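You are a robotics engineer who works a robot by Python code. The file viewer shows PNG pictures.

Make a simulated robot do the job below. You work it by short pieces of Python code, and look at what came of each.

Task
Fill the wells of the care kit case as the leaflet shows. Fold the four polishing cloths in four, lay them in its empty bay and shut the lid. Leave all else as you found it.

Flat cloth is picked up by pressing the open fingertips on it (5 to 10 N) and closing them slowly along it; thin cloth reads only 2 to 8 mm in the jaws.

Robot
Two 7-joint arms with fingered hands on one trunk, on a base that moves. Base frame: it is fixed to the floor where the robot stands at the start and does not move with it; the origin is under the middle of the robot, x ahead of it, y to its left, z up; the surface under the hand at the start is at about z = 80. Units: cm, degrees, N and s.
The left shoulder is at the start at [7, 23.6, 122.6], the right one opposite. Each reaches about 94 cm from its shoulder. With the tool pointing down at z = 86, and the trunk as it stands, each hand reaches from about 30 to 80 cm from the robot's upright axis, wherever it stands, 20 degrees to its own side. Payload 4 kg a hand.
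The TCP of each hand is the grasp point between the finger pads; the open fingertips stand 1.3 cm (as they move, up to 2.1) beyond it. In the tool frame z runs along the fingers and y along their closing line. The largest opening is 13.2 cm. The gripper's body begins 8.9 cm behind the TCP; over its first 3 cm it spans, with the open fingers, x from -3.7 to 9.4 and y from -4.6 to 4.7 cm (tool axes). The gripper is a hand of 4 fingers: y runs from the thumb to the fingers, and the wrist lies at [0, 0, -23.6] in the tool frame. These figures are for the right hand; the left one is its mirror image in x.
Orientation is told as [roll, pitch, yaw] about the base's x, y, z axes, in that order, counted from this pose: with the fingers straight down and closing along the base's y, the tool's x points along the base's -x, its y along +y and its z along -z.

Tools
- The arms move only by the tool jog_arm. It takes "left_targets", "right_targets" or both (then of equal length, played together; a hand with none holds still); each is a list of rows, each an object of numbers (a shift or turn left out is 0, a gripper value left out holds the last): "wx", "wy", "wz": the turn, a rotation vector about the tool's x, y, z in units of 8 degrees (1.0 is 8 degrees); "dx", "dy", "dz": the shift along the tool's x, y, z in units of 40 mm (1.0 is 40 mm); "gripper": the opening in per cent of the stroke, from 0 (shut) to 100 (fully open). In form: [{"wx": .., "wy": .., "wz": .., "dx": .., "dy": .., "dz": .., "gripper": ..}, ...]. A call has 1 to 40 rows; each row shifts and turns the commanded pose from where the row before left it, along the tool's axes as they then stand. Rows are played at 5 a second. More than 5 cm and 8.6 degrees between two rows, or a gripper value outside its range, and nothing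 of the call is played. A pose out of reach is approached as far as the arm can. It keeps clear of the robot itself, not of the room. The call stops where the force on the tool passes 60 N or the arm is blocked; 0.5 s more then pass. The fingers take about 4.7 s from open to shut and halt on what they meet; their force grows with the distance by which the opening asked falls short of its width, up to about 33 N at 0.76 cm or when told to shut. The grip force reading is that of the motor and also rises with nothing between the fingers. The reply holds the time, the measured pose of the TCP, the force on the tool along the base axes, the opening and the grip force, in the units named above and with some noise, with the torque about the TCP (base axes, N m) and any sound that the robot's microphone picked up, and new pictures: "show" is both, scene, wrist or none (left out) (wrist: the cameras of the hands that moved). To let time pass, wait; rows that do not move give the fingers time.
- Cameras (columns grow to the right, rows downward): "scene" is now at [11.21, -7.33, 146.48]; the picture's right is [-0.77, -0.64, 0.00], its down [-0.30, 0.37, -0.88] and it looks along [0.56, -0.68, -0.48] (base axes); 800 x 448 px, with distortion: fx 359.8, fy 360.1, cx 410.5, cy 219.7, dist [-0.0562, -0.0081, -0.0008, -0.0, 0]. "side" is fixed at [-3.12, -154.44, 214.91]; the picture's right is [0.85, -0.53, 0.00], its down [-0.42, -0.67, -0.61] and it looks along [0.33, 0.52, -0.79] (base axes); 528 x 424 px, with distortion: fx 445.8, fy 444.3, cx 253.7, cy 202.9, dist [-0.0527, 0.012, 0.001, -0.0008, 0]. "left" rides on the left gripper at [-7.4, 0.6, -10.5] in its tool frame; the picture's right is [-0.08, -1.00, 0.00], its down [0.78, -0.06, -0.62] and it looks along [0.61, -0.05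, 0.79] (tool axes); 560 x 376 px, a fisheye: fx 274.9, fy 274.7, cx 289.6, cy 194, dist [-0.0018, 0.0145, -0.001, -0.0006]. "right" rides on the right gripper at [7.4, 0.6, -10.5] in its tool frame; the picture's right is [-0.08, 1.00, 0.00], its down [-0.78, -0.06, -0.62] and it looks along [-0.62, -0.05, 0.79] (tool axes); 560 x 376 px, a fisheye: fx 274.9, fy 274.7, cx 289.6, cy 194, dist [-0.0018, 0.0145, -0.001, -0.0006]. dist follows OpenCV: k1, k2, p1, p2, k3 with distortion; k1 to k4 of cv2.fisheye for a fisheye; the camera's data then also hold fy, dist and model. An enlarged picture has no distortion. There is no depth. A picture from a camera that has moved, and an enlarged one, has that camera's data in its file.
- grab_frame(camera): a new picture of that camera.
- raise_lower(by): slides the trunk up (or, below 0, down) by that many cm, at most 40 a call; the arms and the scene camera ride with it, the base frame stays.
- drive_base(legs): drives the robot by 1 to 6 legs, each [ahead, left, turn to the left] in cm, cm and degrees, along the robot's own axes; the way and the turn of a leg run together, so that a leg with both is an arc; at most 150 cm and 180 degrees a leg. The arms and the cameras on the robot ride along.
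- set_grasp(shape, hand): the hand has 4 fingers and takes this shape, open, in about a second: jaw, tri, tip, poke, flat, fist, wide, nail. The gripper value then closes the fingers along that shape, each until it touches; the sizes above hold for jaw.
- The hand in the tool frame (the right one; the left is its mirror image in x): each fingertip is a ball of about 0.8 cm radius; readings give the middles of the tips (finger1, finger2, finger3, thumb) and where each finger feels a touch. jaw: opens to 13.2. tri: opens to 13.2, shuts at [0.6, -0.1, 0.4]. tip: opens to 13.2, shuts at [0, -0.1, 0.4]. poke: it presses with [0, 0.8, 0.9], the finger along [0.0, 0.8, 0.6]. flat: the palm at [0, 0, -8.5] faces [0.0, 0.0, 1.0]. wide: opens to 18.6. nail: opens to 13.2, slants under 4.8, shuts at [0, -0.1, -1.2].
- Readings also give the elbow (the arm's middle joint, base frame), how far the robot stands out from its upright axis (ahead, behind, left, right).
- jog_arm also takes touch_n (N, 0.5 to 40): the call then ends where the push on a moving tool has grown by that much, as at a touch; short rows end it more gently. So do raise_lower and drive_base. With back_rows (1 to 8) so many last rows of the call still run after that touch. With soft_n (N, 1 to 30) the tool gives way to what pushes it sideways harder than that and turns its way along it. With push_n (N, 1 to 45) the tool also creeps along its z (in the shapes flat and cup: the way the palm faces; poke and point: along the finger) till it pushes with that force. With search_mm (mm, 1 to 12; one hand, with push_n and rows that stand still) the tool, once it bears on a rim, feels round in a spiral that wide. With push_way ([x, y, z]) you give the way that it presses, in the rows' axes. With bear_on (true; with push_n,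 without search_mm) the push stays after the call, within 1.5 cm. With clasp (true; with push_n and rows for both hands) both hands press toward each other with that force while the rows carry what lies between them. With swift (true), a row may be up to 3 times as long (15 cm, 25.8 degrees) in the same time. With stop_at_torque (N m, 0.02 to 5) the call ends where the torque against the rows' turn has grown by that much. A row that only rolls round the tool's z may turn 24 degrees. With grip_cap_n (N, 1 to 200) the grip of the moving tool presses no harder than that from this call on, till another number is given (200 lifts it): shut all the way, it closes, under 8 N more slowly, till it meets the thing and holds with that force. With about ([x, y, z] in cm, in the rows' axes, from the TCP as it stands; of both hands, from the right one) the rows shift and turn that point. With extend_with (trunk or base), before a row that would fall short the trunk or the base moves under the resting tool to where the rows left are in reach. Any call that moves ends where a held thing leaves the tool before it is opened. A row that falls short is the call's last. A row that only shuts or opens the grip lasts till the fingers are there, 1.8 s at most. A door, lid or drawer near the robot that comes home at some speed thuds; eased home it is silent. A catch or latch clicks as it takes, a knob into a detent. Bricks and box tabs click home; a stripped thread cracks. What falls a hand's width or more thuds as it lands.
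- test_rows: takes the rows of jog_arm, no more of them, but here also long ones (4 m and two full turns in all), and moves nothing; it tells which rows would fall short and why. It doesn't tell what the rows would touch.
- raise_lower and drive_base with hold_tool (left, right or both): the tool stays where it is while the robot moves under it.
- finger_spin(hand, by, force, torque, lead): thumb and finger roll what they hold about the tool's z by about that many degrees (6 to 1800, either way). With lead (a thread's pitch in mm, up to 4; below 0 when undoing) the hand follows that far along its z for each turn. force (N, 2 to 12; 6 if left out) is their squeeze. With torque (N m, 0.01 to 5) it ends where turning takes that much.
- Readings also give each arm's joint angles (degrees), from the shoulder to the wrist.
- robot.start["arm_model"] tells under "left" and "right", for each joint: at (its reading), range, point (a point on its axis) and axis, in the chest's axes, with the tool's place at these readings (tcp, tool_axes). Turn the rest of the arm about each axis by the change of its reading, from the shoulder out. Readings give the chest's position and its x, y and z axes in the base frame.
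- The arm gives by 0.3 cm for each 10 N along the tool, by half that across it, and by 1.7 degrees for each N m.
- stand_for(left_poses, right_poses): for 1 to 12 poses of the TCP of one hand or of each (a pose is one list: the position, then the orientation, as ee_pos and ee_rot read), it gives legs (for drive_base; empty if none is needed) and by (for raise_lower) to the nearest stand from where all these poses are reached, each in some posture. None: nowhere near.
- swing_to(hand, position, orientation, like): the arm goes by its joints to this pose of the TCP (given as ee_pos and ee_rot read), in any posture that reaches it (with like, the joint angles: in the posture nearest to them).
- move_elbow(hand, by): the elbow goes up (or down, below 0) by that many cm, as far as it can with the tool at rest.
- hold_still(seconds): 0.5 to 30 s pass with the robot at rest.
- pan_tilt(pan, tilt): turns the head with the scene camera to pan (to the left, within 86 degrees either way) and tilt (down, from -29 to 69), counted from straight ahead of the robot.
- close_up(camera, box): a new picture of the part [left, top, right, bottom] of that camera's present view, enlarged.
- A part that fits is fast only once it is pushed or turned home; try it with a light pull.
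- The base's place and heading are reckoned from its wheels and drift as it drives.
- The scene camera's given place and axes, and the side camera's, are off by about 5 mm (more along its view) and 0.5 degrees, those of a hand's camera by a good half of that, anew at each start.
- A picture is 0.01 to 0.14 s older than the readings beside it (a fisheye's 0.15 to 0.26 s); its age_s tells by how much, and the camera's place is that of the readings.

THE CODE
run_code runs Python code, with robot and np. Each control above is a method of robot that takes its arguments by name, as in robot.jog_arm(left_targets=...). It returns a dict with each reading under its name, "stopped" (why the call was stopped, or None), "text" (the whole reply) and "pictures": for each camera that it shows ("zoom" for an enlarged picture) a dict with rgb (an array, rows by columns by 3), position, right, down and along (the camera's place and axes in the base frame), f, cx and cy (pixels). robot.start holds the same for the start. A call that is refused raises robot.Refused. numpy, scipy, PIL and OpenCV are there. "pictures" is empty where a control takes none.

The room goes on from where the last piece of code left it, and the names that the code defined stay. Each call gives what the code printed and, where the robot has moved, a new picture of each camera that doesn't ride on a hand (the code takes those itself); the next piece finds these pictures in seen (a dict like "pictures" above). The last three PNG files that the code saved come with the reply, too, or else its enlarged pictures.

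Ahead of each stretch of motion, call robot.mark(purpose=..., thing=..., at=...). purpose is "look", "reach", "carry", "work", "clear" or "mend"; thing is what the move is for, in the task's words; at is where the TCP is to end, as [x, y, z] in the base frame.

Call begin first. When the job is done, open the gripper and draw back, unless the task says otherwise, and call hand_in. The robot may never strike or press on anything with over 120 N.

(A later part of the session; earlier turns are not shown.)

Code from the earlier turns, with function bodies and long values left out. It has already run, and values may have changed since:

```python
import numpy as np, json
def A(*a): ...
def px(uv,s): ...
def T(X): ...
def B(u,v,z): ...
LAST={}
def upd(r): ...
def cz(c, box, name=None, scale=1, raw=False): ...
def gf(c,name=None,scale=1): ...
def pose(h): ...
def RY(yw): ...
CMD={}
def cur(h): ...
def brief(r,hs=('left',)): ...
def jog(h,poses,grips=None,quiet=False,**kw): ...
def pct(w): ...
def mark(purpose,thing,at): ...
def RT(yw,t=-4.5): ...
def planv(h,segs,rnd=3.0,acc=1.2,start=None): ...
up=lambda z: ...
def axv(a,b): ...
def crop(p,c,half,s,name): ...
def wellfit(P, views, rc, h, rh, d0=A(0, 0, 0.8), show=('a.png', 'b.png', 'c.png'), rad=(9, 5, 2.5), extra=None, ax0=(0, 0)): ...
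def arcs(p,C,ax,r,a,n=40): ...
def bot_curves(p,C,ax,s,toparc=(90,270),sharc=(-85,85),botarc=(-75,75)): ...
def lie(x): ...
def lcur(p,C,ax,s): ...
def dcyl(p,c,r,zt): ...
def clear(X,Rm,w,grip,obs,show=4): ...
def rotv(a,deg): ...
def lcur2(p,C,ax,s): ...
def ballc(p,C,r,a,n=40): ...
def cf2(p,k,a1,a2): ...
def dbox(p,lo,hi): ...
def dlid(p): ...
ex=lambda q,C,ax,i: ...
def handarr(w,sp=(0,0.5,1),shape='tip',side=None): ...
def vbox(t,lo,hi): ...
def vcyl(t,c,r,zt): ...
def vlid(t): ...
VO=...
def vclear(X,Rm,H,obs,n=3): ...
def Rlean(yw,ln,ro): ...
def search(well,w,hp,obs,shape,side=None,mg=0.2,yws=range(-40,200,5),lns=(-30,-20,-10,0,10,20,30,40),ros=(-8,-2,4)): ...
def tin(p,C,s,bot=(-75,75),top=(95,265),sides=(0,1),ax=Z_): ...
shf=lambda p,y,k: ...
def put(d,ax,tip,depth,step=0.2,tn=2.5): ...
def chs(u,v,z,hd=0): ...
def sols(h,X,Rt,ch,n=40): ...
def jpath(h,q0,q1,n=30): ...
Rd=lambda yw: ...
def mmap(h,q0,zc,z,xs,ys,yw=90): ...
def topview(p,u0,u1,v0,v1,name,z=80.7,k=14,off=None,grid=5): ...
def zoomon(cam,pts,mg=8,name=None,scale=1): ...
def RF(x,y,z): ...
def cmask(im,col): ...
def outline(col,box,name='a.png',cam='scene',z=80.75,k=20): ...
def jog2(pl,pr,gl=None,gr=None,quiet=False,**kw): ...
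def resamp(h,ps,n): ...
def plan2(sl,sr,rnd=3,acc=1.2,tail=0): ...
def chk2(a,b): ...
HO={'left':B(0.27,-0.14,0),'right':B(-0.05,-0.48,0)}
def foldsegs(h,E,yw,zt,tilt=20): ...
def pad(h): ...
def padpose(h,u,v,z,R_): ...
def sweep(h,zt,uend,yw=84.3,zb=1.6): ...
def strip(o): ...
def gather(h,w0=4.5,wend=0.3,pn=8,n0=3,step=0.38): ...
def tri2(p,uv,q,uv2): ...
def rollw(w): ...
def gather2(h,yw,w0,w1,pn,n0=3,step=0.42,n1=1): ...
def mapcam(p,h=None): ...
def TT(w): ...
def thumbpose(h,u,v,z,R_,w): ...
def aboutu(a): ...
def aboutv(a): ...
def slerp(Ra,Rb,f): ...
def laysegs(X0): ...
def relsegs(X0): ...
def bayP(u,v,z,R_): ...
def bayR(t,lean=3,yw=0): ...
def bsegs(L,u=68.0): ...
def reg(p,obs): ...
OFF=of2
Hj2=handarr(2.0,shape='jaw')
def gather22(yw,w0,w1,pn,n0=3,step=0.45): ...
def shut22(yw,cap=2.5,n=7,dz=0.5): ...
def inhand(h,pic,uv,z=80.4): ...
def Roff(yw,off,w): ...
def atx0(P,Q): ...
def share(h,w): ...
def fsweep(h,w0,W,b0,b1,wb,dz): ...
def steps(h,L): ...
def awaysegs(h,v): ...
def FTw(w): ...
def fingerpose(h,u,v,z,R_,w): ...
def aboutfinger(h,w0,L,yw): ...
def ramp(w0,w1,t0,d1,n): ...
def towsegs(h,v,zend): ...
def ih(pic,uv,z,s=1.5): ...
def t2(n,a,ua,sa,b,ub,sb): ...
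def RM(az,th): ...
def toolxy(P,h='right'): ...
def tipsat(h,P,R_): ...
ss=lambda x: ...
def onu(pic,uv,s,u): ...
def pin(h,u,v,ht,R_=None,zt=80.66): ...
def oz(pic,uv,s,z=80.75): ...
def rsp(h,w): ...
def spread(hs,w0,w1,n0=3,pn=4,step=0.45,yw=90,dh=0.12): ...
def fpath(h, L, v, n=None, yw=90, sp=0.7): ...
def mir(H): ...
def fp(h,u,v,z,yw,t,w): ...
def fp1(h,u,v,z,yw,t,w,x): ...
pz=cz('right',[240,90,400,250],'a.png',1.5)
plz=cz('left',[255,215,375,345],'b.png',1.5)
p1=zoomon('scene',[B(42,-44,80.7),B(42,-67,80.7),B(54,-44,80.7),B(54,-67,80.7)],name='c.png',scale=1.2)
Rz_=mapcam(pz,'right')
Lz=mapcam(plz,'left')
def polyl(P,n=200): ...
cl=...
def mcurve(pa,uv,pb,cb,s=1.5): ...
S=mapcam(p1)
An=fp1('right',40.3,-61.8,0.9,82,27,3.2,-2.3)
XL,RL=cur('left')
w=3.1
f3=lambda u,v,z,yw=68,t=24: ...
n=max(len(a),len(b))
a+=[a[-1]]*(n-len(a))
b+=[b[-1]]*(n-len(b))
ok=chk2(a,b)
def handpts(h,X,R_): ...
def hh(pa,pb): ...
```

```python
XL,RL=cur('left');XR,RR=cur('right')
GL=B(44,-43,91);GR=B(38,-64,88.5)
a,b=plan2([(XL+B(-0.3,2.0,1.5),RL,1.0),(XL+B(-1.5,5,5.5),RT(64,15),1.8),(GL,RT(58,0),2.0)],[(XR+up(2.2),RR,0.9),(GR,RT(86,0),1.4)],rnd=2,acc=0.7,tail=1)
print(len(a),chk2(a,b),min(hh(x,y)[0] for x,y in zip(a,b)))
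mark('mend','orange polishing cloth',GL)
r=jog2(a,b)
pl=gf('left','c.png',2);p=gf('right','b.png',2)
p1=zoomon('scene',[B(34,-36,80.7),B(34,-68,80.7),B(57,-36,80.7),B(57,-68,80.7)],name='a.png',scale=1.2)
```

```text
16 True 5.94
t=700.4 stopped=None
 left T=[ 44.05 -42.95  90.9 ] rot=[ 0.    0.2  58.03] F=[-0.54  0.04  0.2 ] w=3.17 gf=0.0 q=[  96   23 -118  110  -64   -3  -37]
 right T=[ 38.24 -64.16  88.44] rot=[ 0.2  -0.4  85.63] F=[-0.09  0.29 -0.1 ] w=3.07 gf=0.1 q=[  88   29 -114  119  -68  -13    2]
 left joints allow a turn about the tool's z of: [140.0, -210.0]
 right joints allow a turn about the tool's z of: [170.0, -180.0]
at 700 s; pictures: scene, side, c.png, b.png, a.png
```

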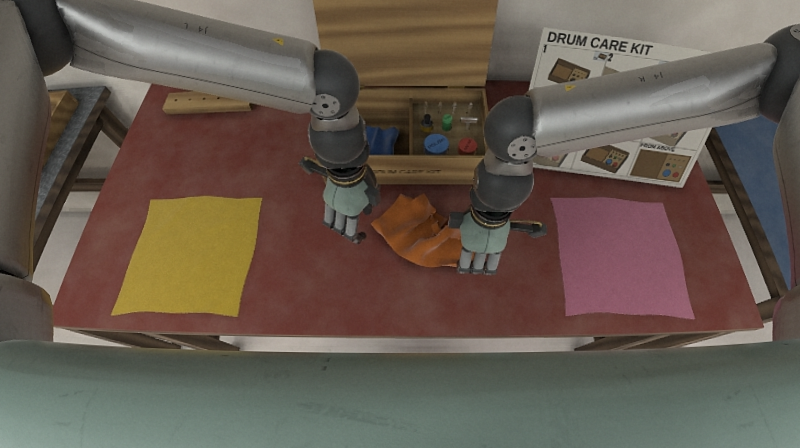

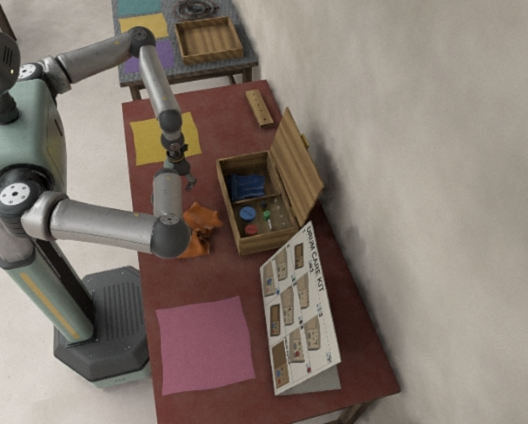

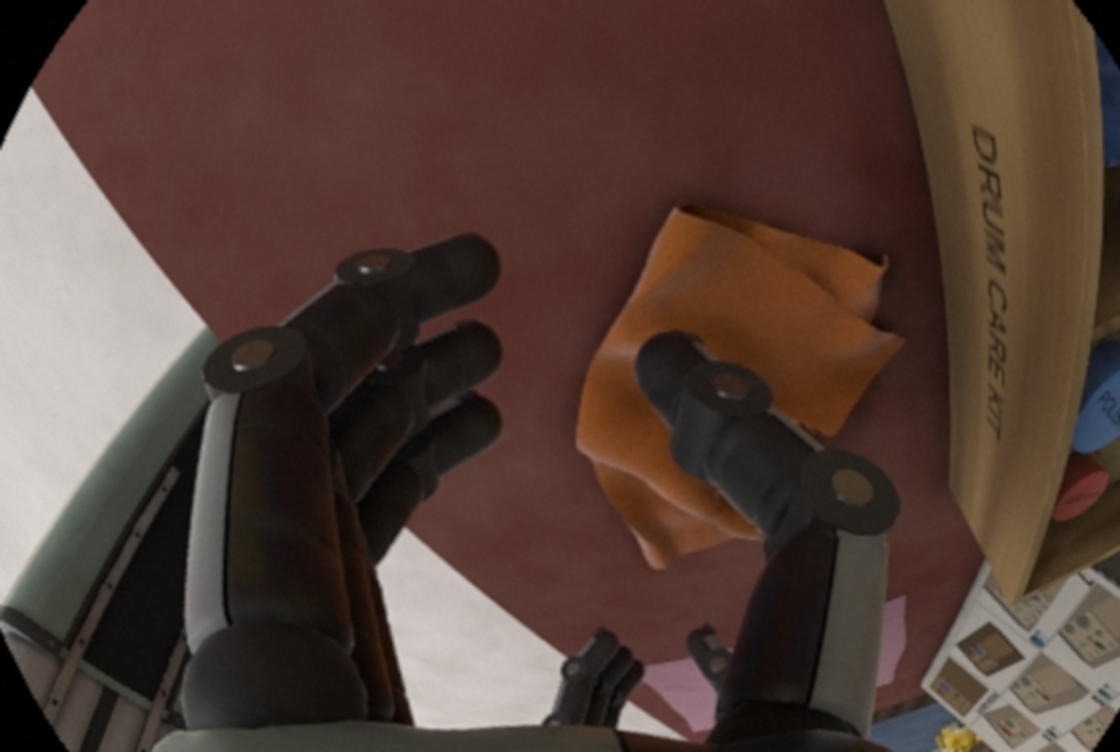

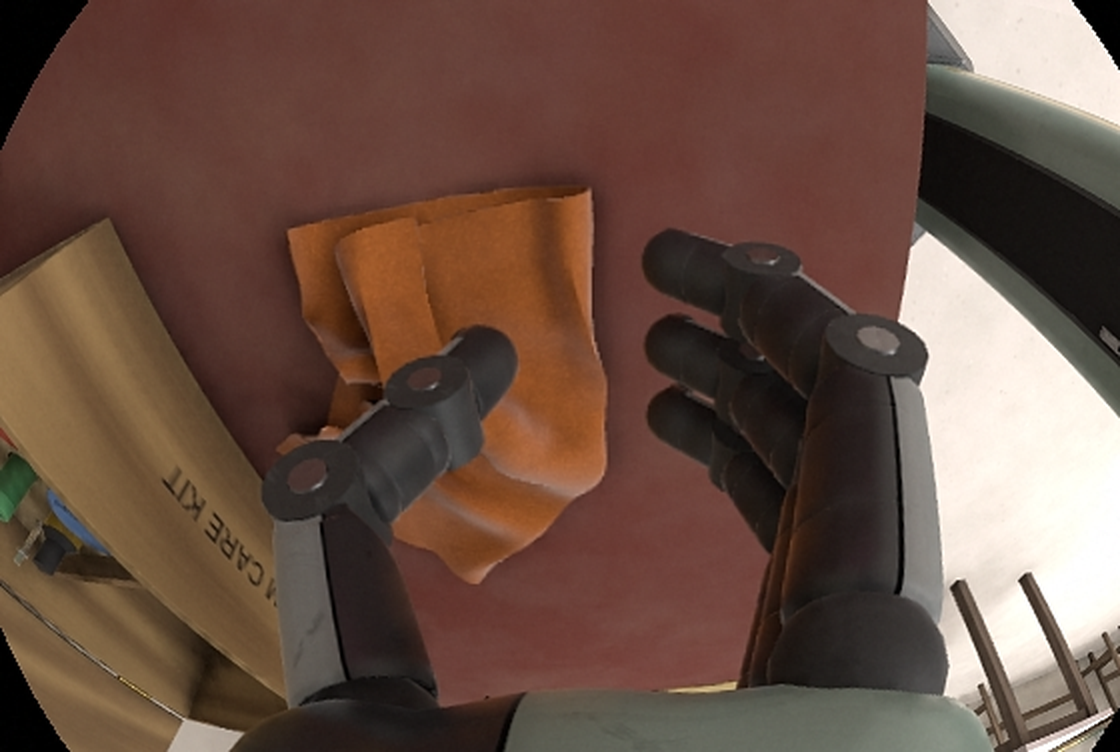

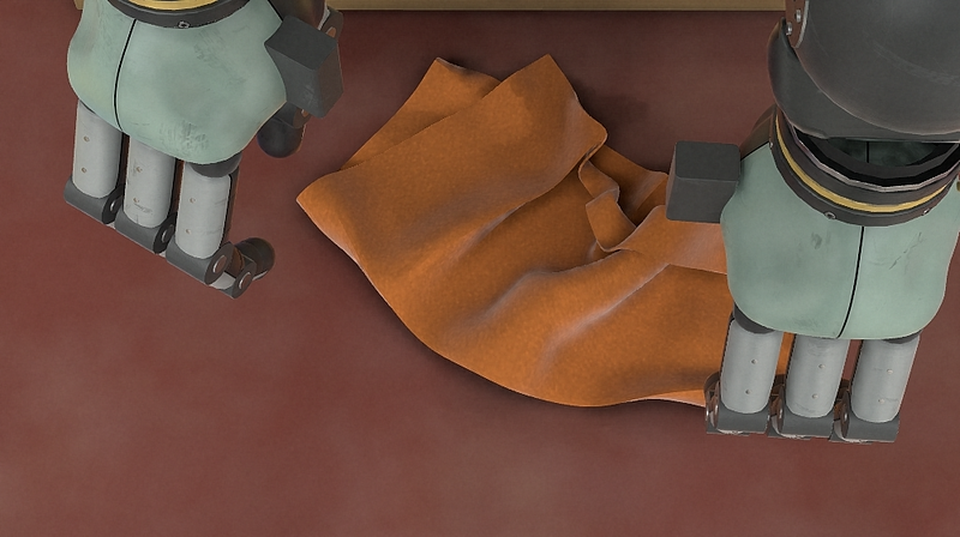

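```python
S=mapcam(p1);L_=mapcam(pl,'left');Rr=mapcam(p,'right')
print('scene fold L',[oz(S,uv,1.2,81.1).tolist() for uv in((297,200),(325,235),(358,266),(410,333))],'NL',oz(S,(548,55),1.2,81),'FL',oz(S,(439,57),1.2,81))
fl=[oz(L_,uv,2,81.1) for uv in((676,209),(652,250),(632,295),(600,350))];print('left cam',np.array(fl).tolist(),'NL',oz(L_,(905,340),2,81),'FL',oz(L_,(886,260),2,81))
fr=[oz(Rr,uv,2,81.1) for uv in((591,190),(592,250),(593,320),(604,380))];print('right cam',np.array(fr).tolist())
```

```text
scene fold L [[48.03, -42.76, 81.1], [46.23, -44.12, 81.1], [44.68, -45.68, 81.1], [41.41, -48.08, 81.1]] NL [ 55.91 -54.45  81.  ] FL [ 55.81 -49.2   81.  ]
left cam [[47.64, -43.47, 81.1], [46.05, -44.7, 81.1], [44.45, -46.26, 81.1], [41.98, -48.2, 81.1]] NL [ 56.15 -54.58  81.  ] FL [ 55.79 -49.57  81.  ]
right cam [[37.51, -64.72, 81.1], [37.83, -62.43, 81.1], [38.24, -59.45, 81.1], [38.22, -56.43, 81.1]]
at 700 s; pictures: none, as the robot has not moved
```

```python
w=3.3;RL=RT(40,1.9);RR=RT(82,1.6)
GL=thumbpose('left',47.6,-47.0,81.45,RL,w);GR=thumbpose('right',40.6,-62.7,81.45,RR,w)
a,b=plan2([(GL+up(2.5),RL,1.8),(GL,RL,0.7)],[(GR+up(2.5),RR,1.8),(GR,RR,0.7)],rnd=1.5,acc=0.8,tail=1)
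print(len(a),chk2(a,b))
mark('mend','orange polishing cloth',GL)
r=jog2(a,b,[pct(w+0.1)]+[None]*(len(a)-1))
pl=gf('left','c.png',2);p=gf('right','b.png',2)
```

```text
12 True
t=702.8 stopped=None
 left T=[ 46.27 -45.98  81.73] rot=[-1.7   0.   40.23] F=[-0.45 -0.25  1.7 ] w=3.36 gf=0.0 q=[  87   15 -124   96  -54   -7  -60]
 right T=[ 38.08 -63.82  81.73] rot=[-1.6  -0.2  81.93] F=[0.13 0.57 0.3 ] w=3.33 gf=0.1 q=[  81   26 -118  112  -62  -21    1]
 left joints allow a turn about the tool's z of: [120.0, -250.0]
 right joints allow a turn about the tool's z of: [180.0, -180.0]
at 703 s; pictures: scene, side, c.png, b.png
```

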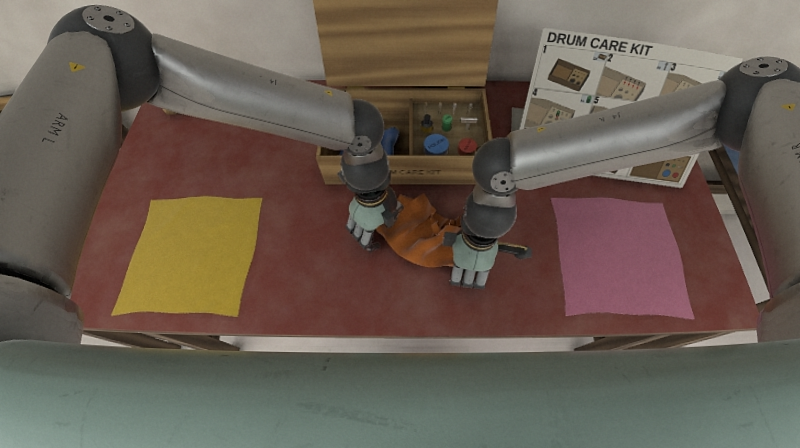

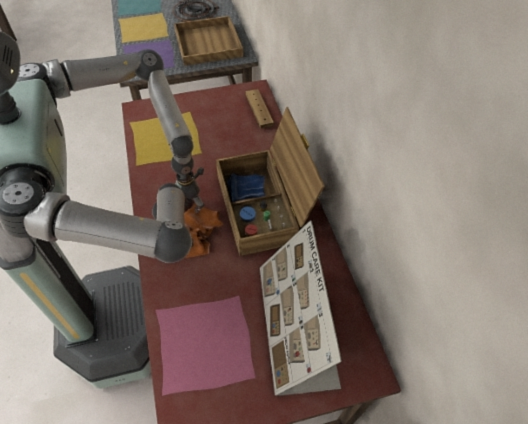

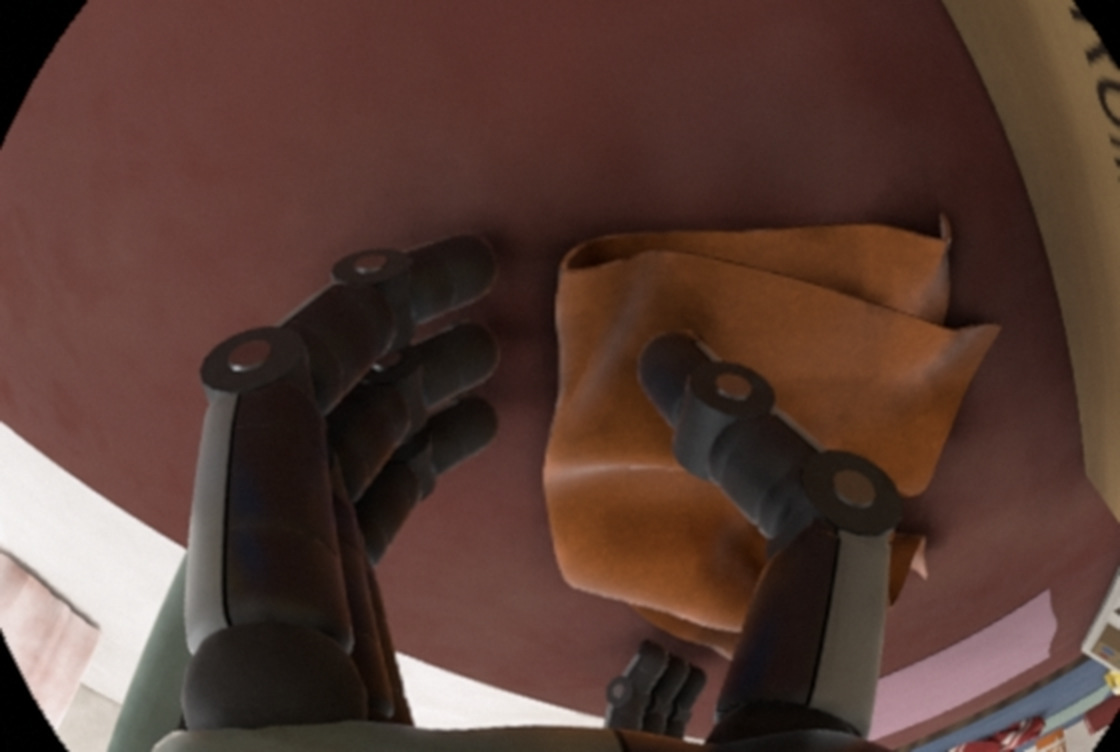

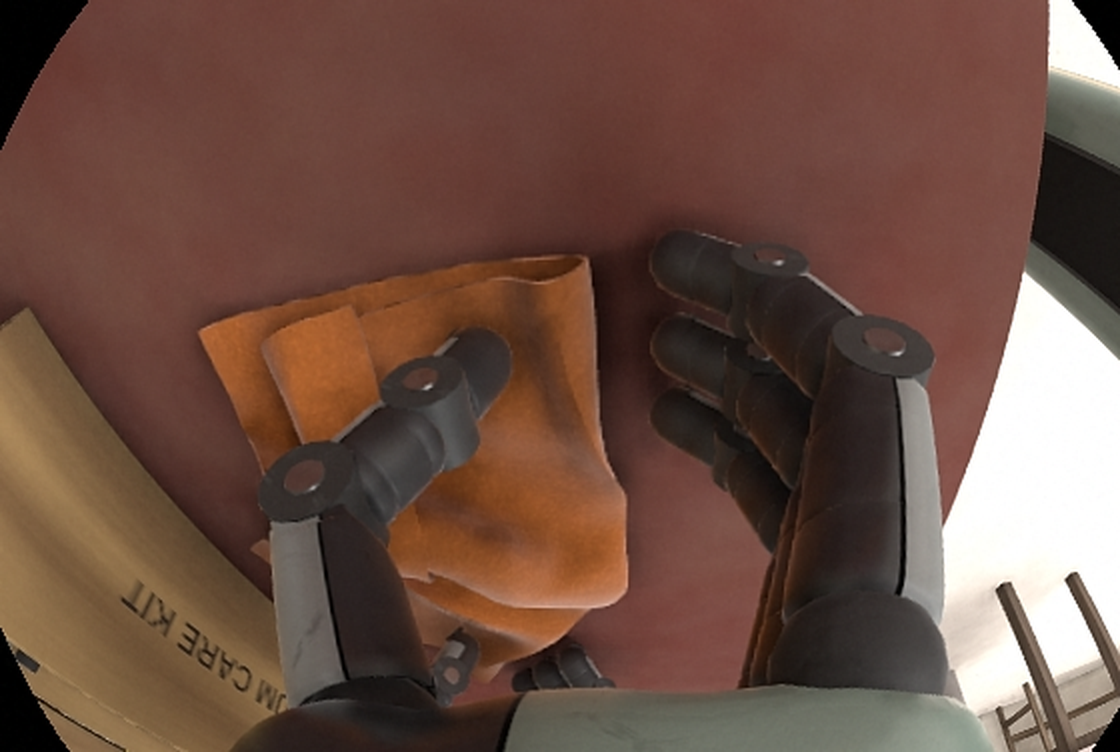

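```python
TQ0={h:(A(*LAST[h+'_force']),A(*LAST[h+'_torque'])) for h in('left','right')};print(TQ0)
r=jog2([cur('left')]*4,[cur('right')]*4,push_n=4)
for h in('left','right'): share(h,3.3);print(r[h+'_torque'],r.get(h+'_touch'))
```

```text
{'left': (array([-0.5, -0.1,  1.7]), array([-0.03, -0.05, -0.02])), 'right': (array([0.3, 0.5, 0.3]), array([-0.08,  0.04,  0.  ]))}
t=703.8 stopped=None
 left T=[ 46.24 -45.98  81.72] rot=[-1.7   0.   40.23] F=[-0.44  0.07  1.7 ] w=3.46 gf=0.1 q=[  87   15 -124   96  -54   -7  -60]
 right T=[ 38.11 -63.83  81.64] rot=[-1.8  -0.2  81.83] F=[-0.16  0.16  4.8 ] w=3.36 gf=0.1 q=[  80   26 -118  112  -62  -22    1]
 right_touch: [[2.49, 2.46, 1.51], [0.24, 2.43, 1.55], -, -]
 left joints allow a turn about the tool's z of: [120.0, -250.0]
 right joints allow a turn about the tool's z of: [180.0, -180.0]
left Fz 0.0 Fy 0.2 centre of pressure y 2.28 of +- 2.6 [[-2.24, 2.53, 0.49], [0.01, 2.56, 0.58], [2.26, 2.51, 0.5], [0.0, -2.76, 0.41]]
[-0.01, -0.06, -0.01] None
right Fz 4.5 Fy 0.1 centre of pressure y -1.43 of +- 2.6 [[2.31, 2.51, 0.4], [0.0, 2.5, 0.53], [-2.35, 2.51, 0.52], [0.03, -2.7, 0.37]]
[-0.08, -0.03, 0.01] [[2.49, 2.46, 1.51], [0.24, 2.43, 1.55], None, None]
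at 704 s; pictures: scene, side
```

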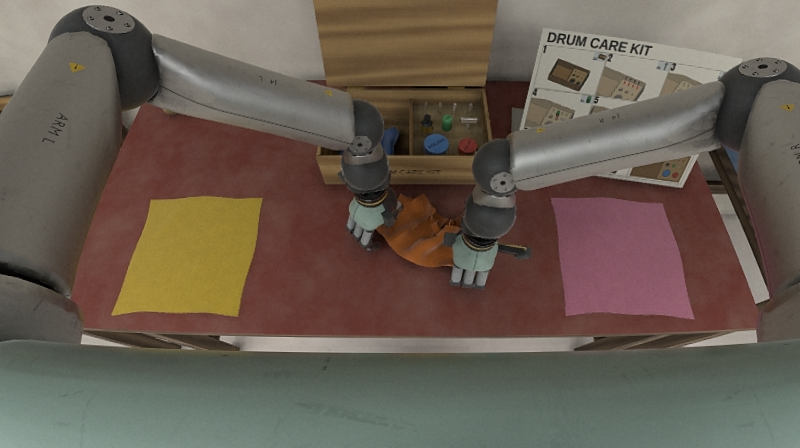

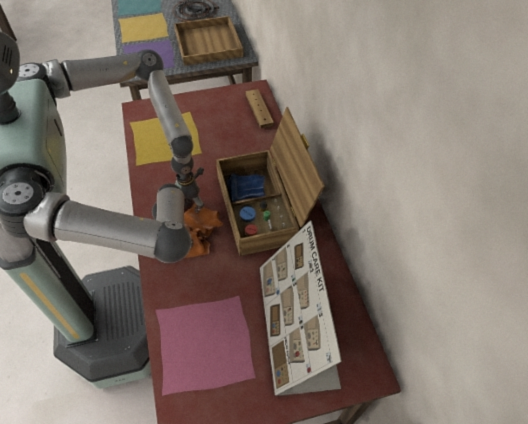

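```python
XL,_=pose('left');CMD.pop('left',None)
r=jog('left',[(XL,RT(40,2.8))]*4,push_n=4)
print(r.get('left_touch'),r['left_torque'])
```

```text
t=704.9 stopped=None
 left T=[ 46.21 -45.97  81.76] rot=[-2.9   0.   39.93] F=[-1.16  0.68  5.  ] w=3.46 gf=0.1 q=[  87   16 -124   97  -53   -8  -61]
 left_touch: [[-2.42, 2.42, 1.42], -, -, -]
 right_touch: [[2.62, 2.42, 1.52], -, -, -]
 left joints allow a turn about the tool's z of: [120.0, -250.0]
[[-2.42, 2.42, 1.42], None, None, None] [0.16, -0.09, 0.03]
at 705 s; pictures: scene, side
```

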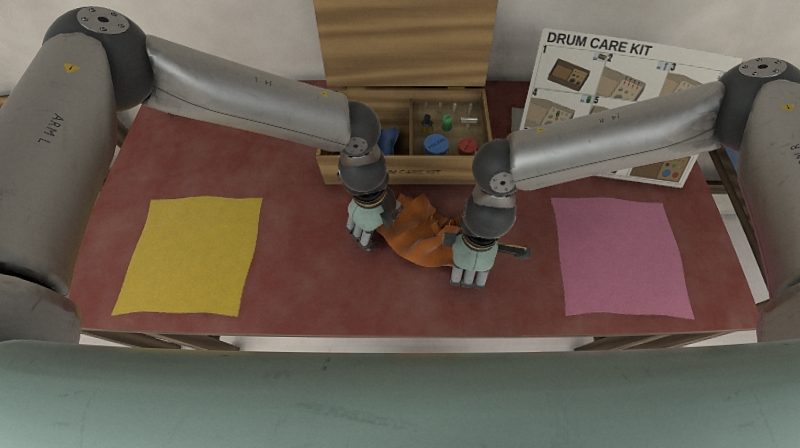

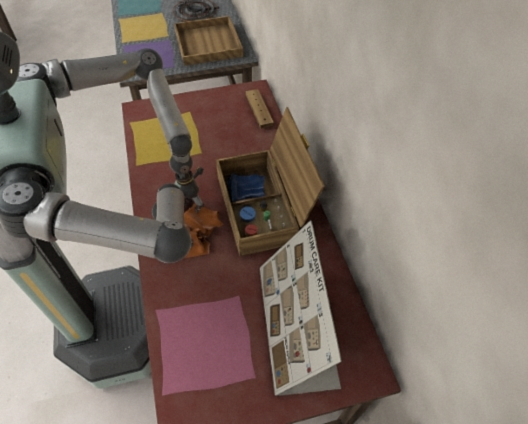

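```python
W=[3.0,2.6,2.2,1.8,1.4,1.4];o={}
for h,yw,d in(('left',40,0.22),('right',82,0.17)):
    X,_=pose(h);CMD.pop(h,None);o[h]=[(X,RT(yw,np.degrees(np.arcsin(d/(w_+1.75))))) for w_ in W]
mark('mend','orange polishing cloth',o['left'][-1][0])
r=jog2(o['left'],o['right'],[pct(x) for x in W],push_n=3)
print(LAST['left_fingertips'],LAST['right_fingertips'])
pl=gf('left','c.png',2);p=gf('right','b.png',2)
```

```text
t=706.5 stopped=stopped in row 6 (right hand): the held thing left the tool; the commanded pose is now the measured one
 left T=[ 46.19 -46.    81.71] rot=[-3.7   0.   39.93] F=[-0.69  0.2   0.9 ] w=0.77 gf=19.9 q=[  87   16 -124   97  -52   -9  -61]
 right T=[ 38.09 -63.76  81.48] rot=[-2.4   0.   81.83] F=[-0.06  0.19  0.2 ] w=1.06 gf=23.1 q=[  80   26 -118  112  -62  -23    2]
 left joints allow a turn about the tool's z of: [120.0, -250.0]
 right joints allow a turn about the tool's z of: [170.0, -180.0]
 stopped in row 6 (right hand): the held thing left the tool; the commanded pose is now the measured one
[[-2.37, 0.53, 0.18], [-0.03, 1.01, 0.38], [2.33, 0.63, 0.08], [0.0, 0.11, -0.36]] [[2.36, 0.4, 0.04], [0.0, 1.41, 0.32], [-2.31, 0.41, 0.1], [0.03, -0.23, -0.26]]
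at 707 s; pictures: scene, side, c.png, b.png
```

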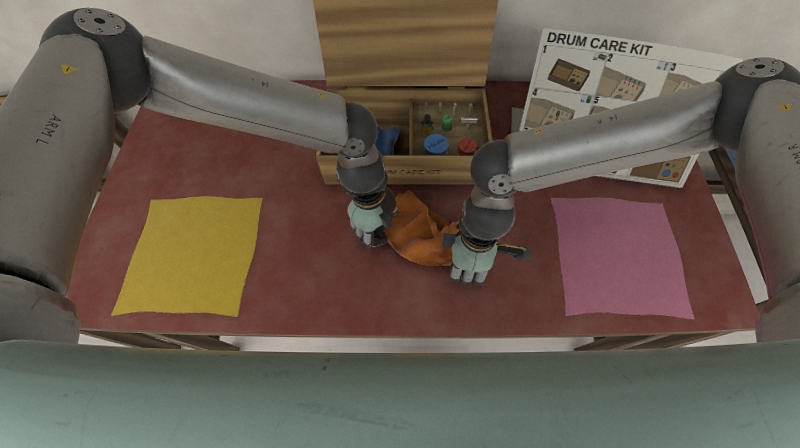

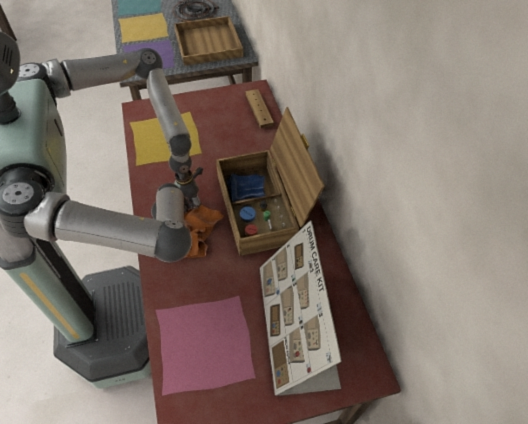

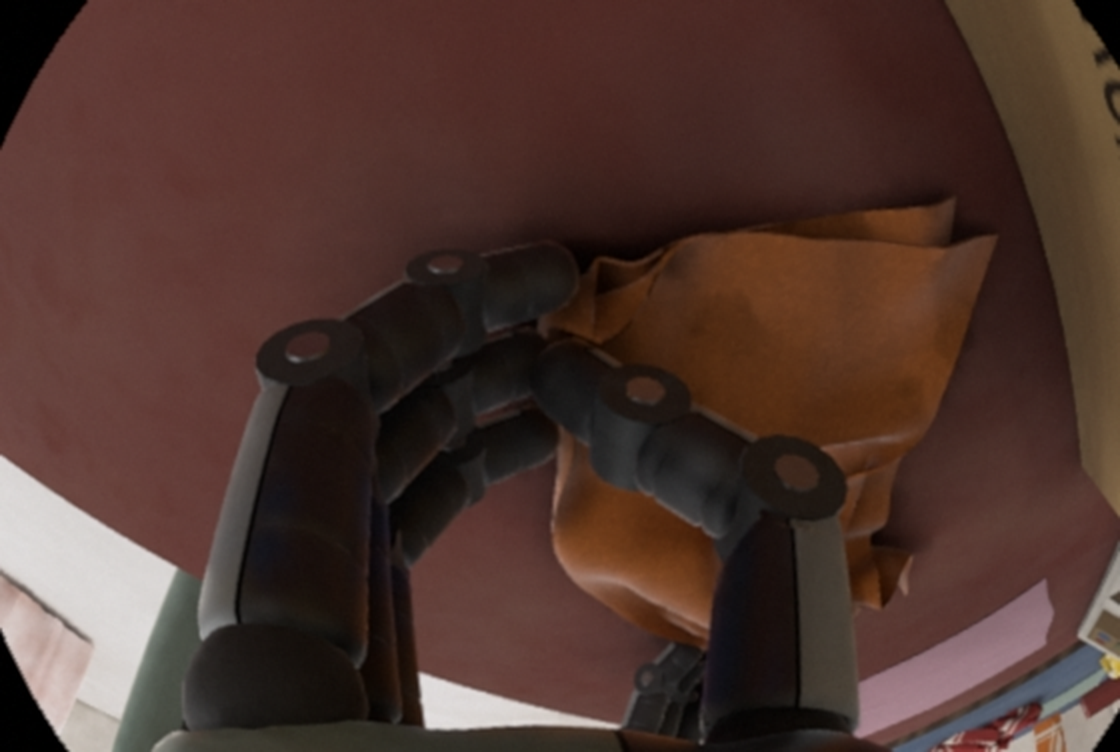

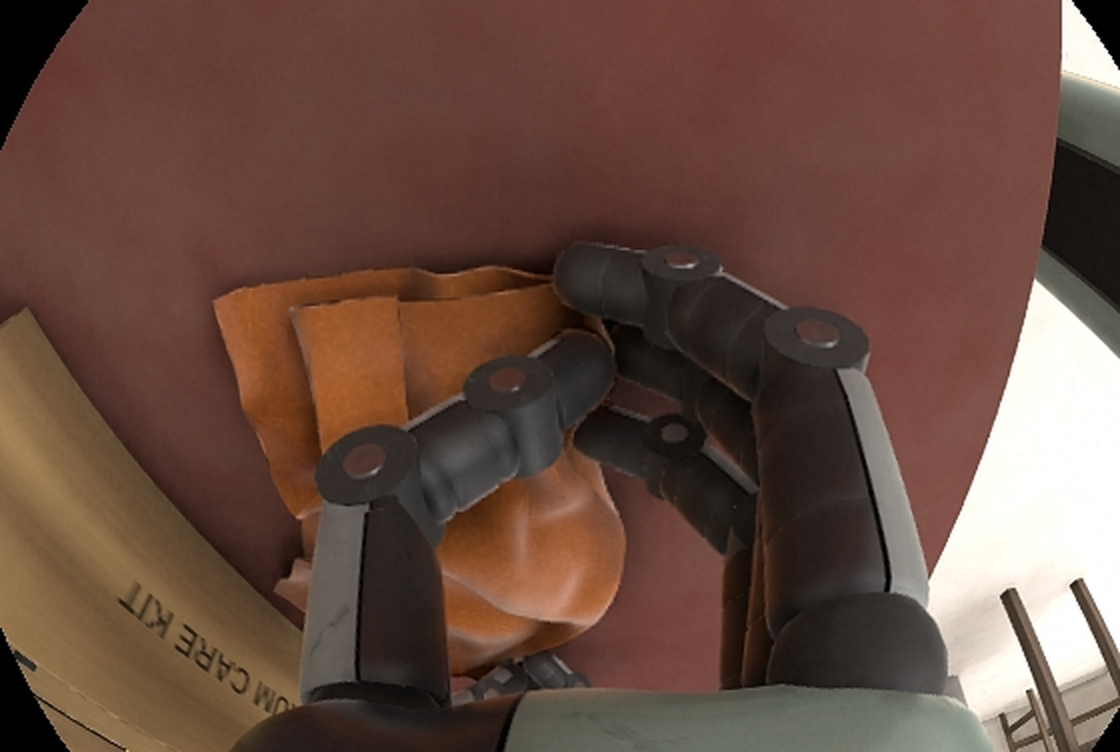

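```python
pz=cz('right',[240,110,350,240],'a.png',1.5)
plz=cz('left',[225,110,345,240],'b.png',1.5)
r=upd(robot.hold_still(seconds=0.5));brief(r,('left','right'));print(LAST['left_fingertips'],LAST['right_fingertips'])
```

```text
t=708.1 stopped=None
 left T=[ 46.19 -45.99  81.72] rot=[-3.7   0.   39.93] F=[-0.63  0.33  1.3 ] w=0.19 gf=1.5 q=[  87   16 -124   97  -52   -9  -61]
 right T=[ 38.09 -63.76  81.56] rot=[-2.4   0.   81.83] F=[-1.2   0.46  2.4 ] w=0.38 gf=1.7 q=[  80   26 -118  112  -62  -22    2]
 left_touch: [[-2.63, 0.83, 1.39], -, -, -]
 right_touch: [-, [-0.04, 1.0, 1.43], -, -]
[[-2.3, 0.95, 0.48], [-0.06, 1.01, 0.49], [2.3, 1.01, 0.51], [0.06, -0.83, 0.38]] [[2.27, 1.08, 0.51], [0.0, 1.16, 0.47], [-2.35, 1.01, 0.53], [0.05, -0.84, 0.24]]
at 708 s; pictures: scene, side, a.png, b.png
```

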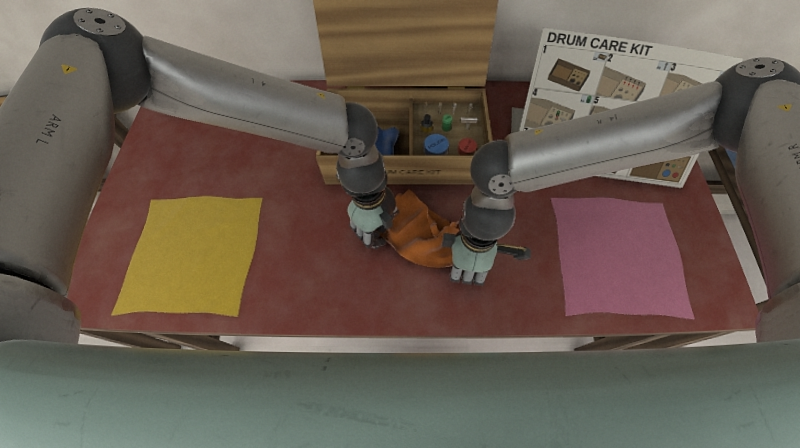

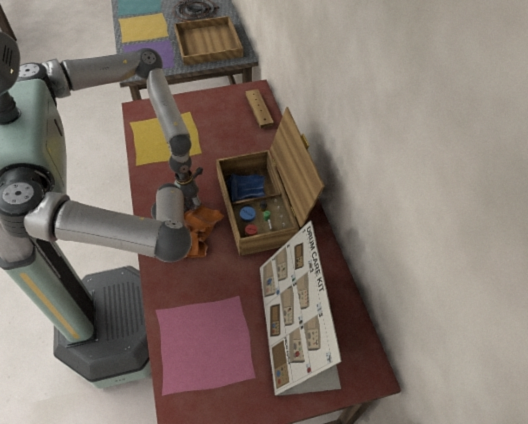

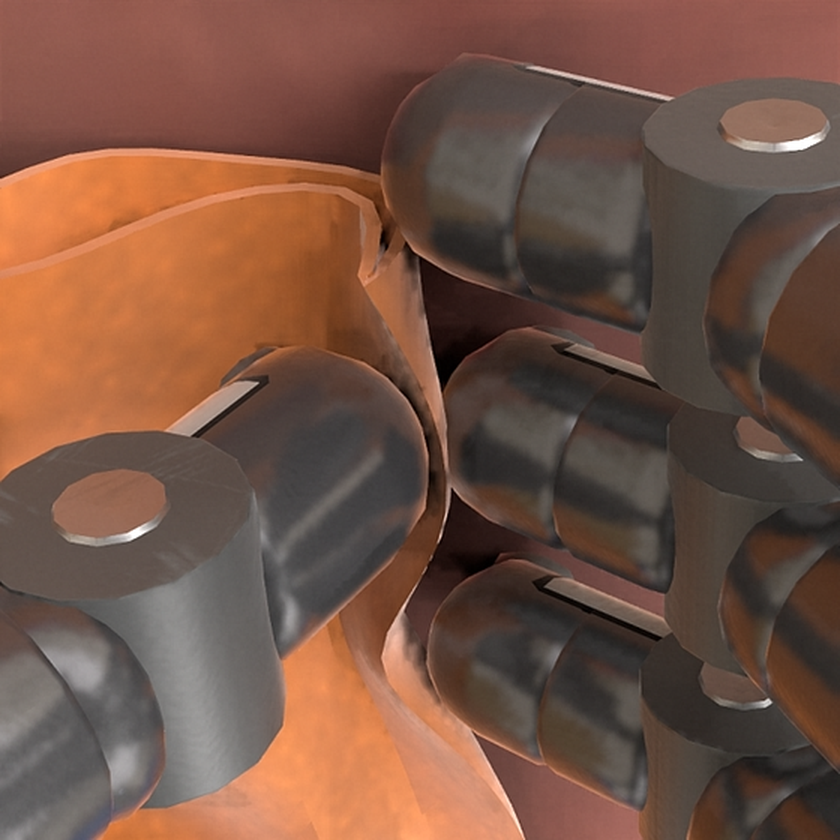

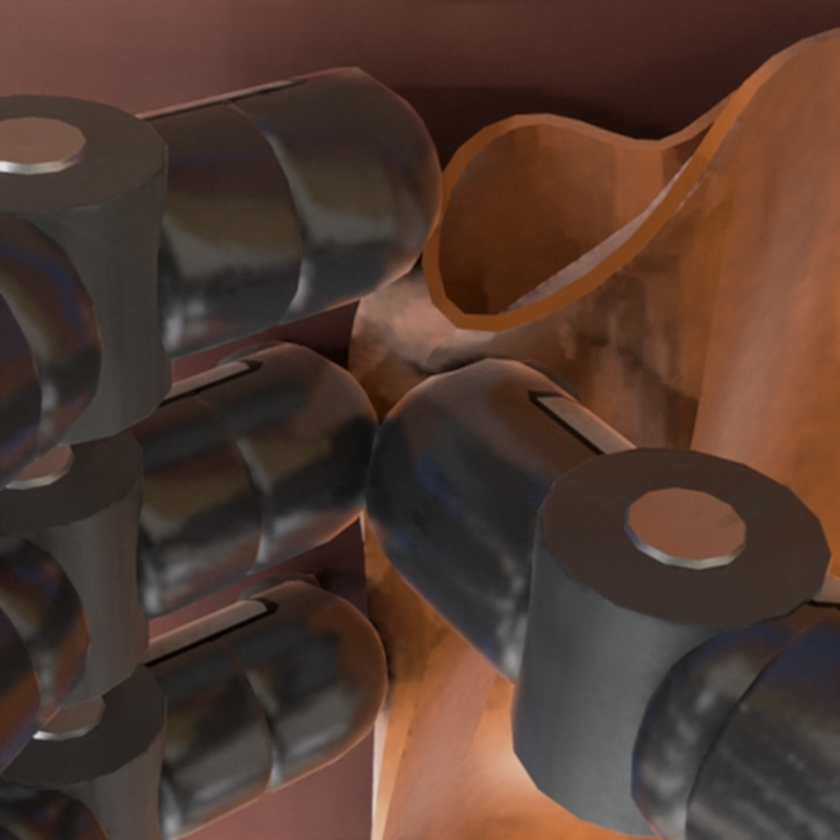

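```python
CMD.clear();XL,RL=pose('left');XR,RR=pose('right')
ey=RY(40)[:,1];w=3.4;RL2=RT(40,1.6)
a=[(XL+up(z),RL2) for z in(0.5,1.2,1.8,2.0)]+[(XL+up(2.0),RL2)]*3
b=[(XR+up(0.08),RR)]*7
mark('mend','orange polishing cloth',a[-1][0])
r=jog2(a,b,[None,None,pct(w)]+[None]*4,[0]+[None]*6,grip_cap_n=4)
print(LAST['left_fingertips'],LAST['right_fingertips'])
pz=cz('right',[240,110,350,240],'a.png',1.5);pl=gf('left','c.png',2)
```

```text
t=709.7 stopped=None
 left T=[ 46.24 -45.99  83.71] rot=[-1.6  -0.3  39.93] F=[-0.54  0.04 -0.3 ] w=3.46 gf=0.0 q=[  89   16 -123   98  -56   -6  -59]
 right T=[ 38.06 -63.77  81.6 ] rot=[-2.4   0.   81.83] F=[-0.03  0.41  1.9 ] w=0.06 gf=4.4 q=[  80   26 -118  112  -62  -23    2]
 right_touch: [-, [0.01, 0.88, 1.55], -, -]
 left joints allow a turn about the tool's z of: [120.0, -240.0]
 right joints allow a turn about the tool's z of: [170.0, -180.0]
[[-2.28, 2.46, 0.53], [-0.05, 2.53, 0.44], [2.25, 2.49, 0.47], [-0.03, -2.61, 0.24]] [[2.32, 0.79, 0.58], [-0.03, 1.01, 0.65], [-2.32, 0.73, 0.49], [0.03, -0.67, 0.25]]
at 710 s; pictures: scene, side, a.png, c.png
```

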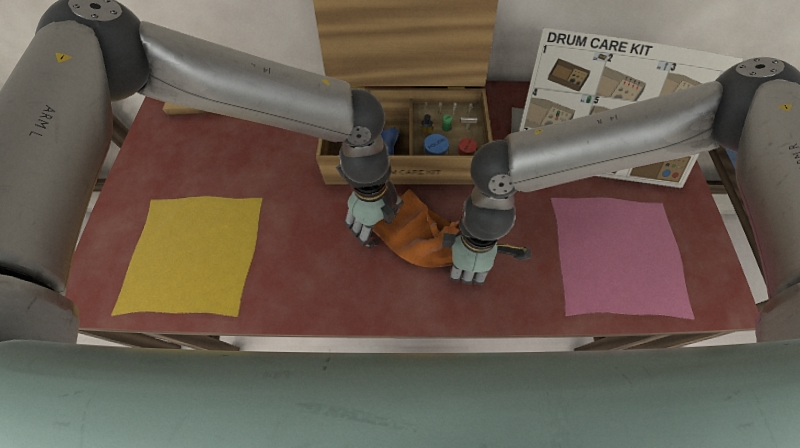

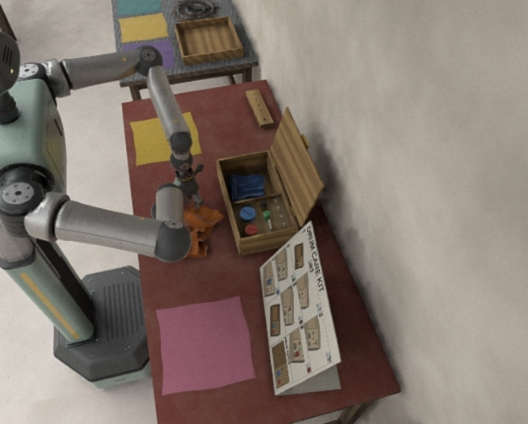

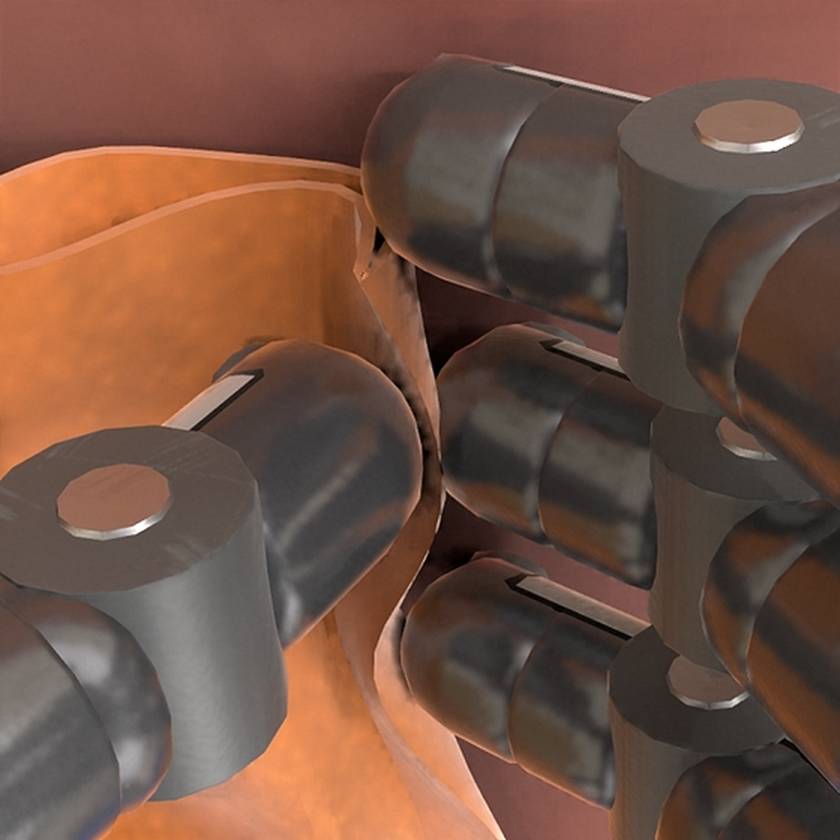

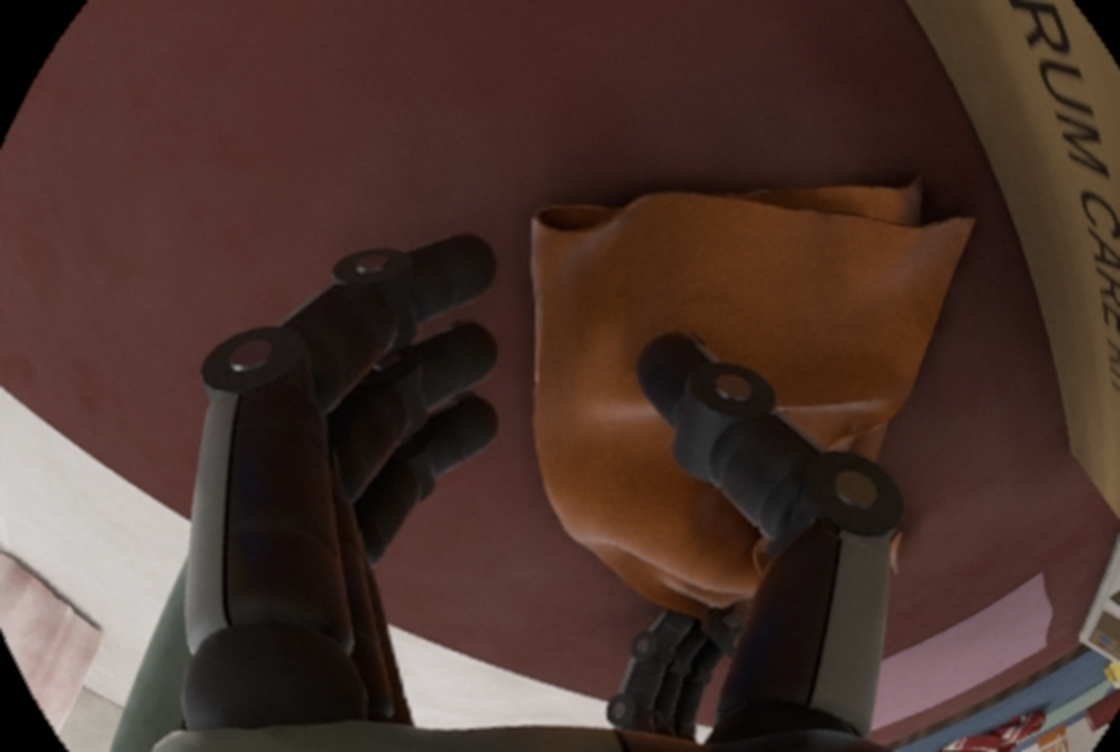

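```python
print(inhand('left',pl,(533,220),80.9),inhand('left',pl,(535,400),80.9))
X,_=cur('left');X=X.copy();X[2]=81.70;X=X+RY(40)[:,1]*0.2
rl=lambda w_,d=0.125:RT(40,np.degrees(np.arcsin(d/(w_+1.75))))
ps=[(X+up(z),rl(3.4)) for z in(1.2,0.55,0.15,0,0)]
r=jog('left',ps);print(r.get('left_touch'),r['left_torque'])
```

```text
[-2.68  0.99] [3.19 0.72]
t=710.8 stopped=None
 left T=[ 46.08 -45.86  81.73] rot=[-1.3   0.1  39.93] F=[-0.35  0.1   0.7 ] w=3.49 gf=0.0 q=[  87   15 -124   96  -55   -7  -60]
 right_touch: [-, [0.06, 0.91, 1.45], -, -]
 left joints allow a turn about the tool's z of: [120.0, -240.0]
None [0.01, -0.06, -0.01]
at 711 s; pictures: scene, side
```

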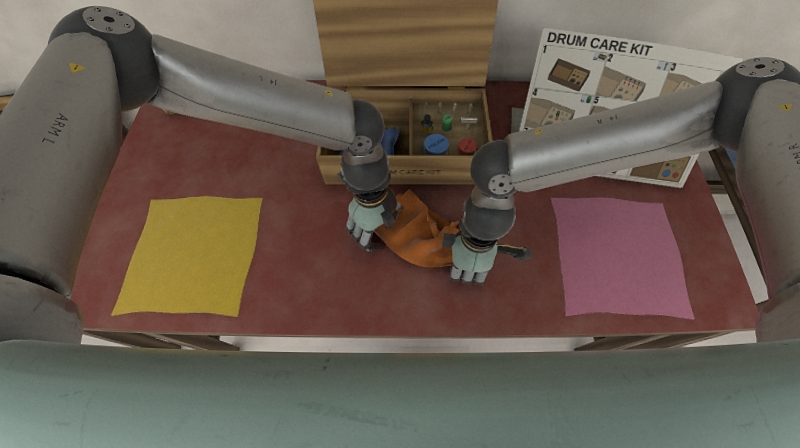

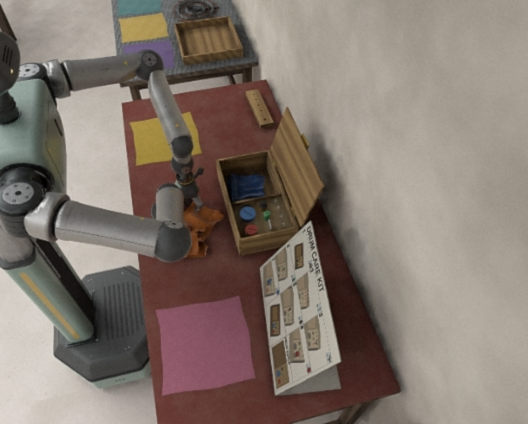

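```python
X=X-up(0.04)
W=[3.0,2.6,2.2,1.8,1.4,1.4,1.4]
r=jog('left',[(X,rl(w_+0.3)) for w_ in W],[pct(w_) for w_ in W],grip_cap_n=3.5);print(r['left_fingertips'],r.get('left_touch'))
plz=cz('left',[225,90,365,240],'b.png',1.5)
```

```text
t=713.1 stopped=None
 left T=[ 46.05 -45.88  81.68] rot=[-2.   -0.2  39.93] F=[-0.34  0.42  1.5 ] w=1.79 gf=3.6 q=[  87   15 -124   96  -54   -8  -60]
 left_touch: [-, [0.02, 1.51, 1.35], -, -]
 right_touch: [-, [-0.01, 0.84, 1.49], -, -]
 left joints allow a turn about the tool's z of: [120.0, -250.0]
[[-2.34, 1.74, 0.48], [-0.01, 1.73, 0.45], [2.32, 1.83, 0.43], [-0.01, -1.67, 0.33]] [None, [0.02, 1.51, 1.35], None, None]
at 713 s; pictures: scene, side, b.png
```

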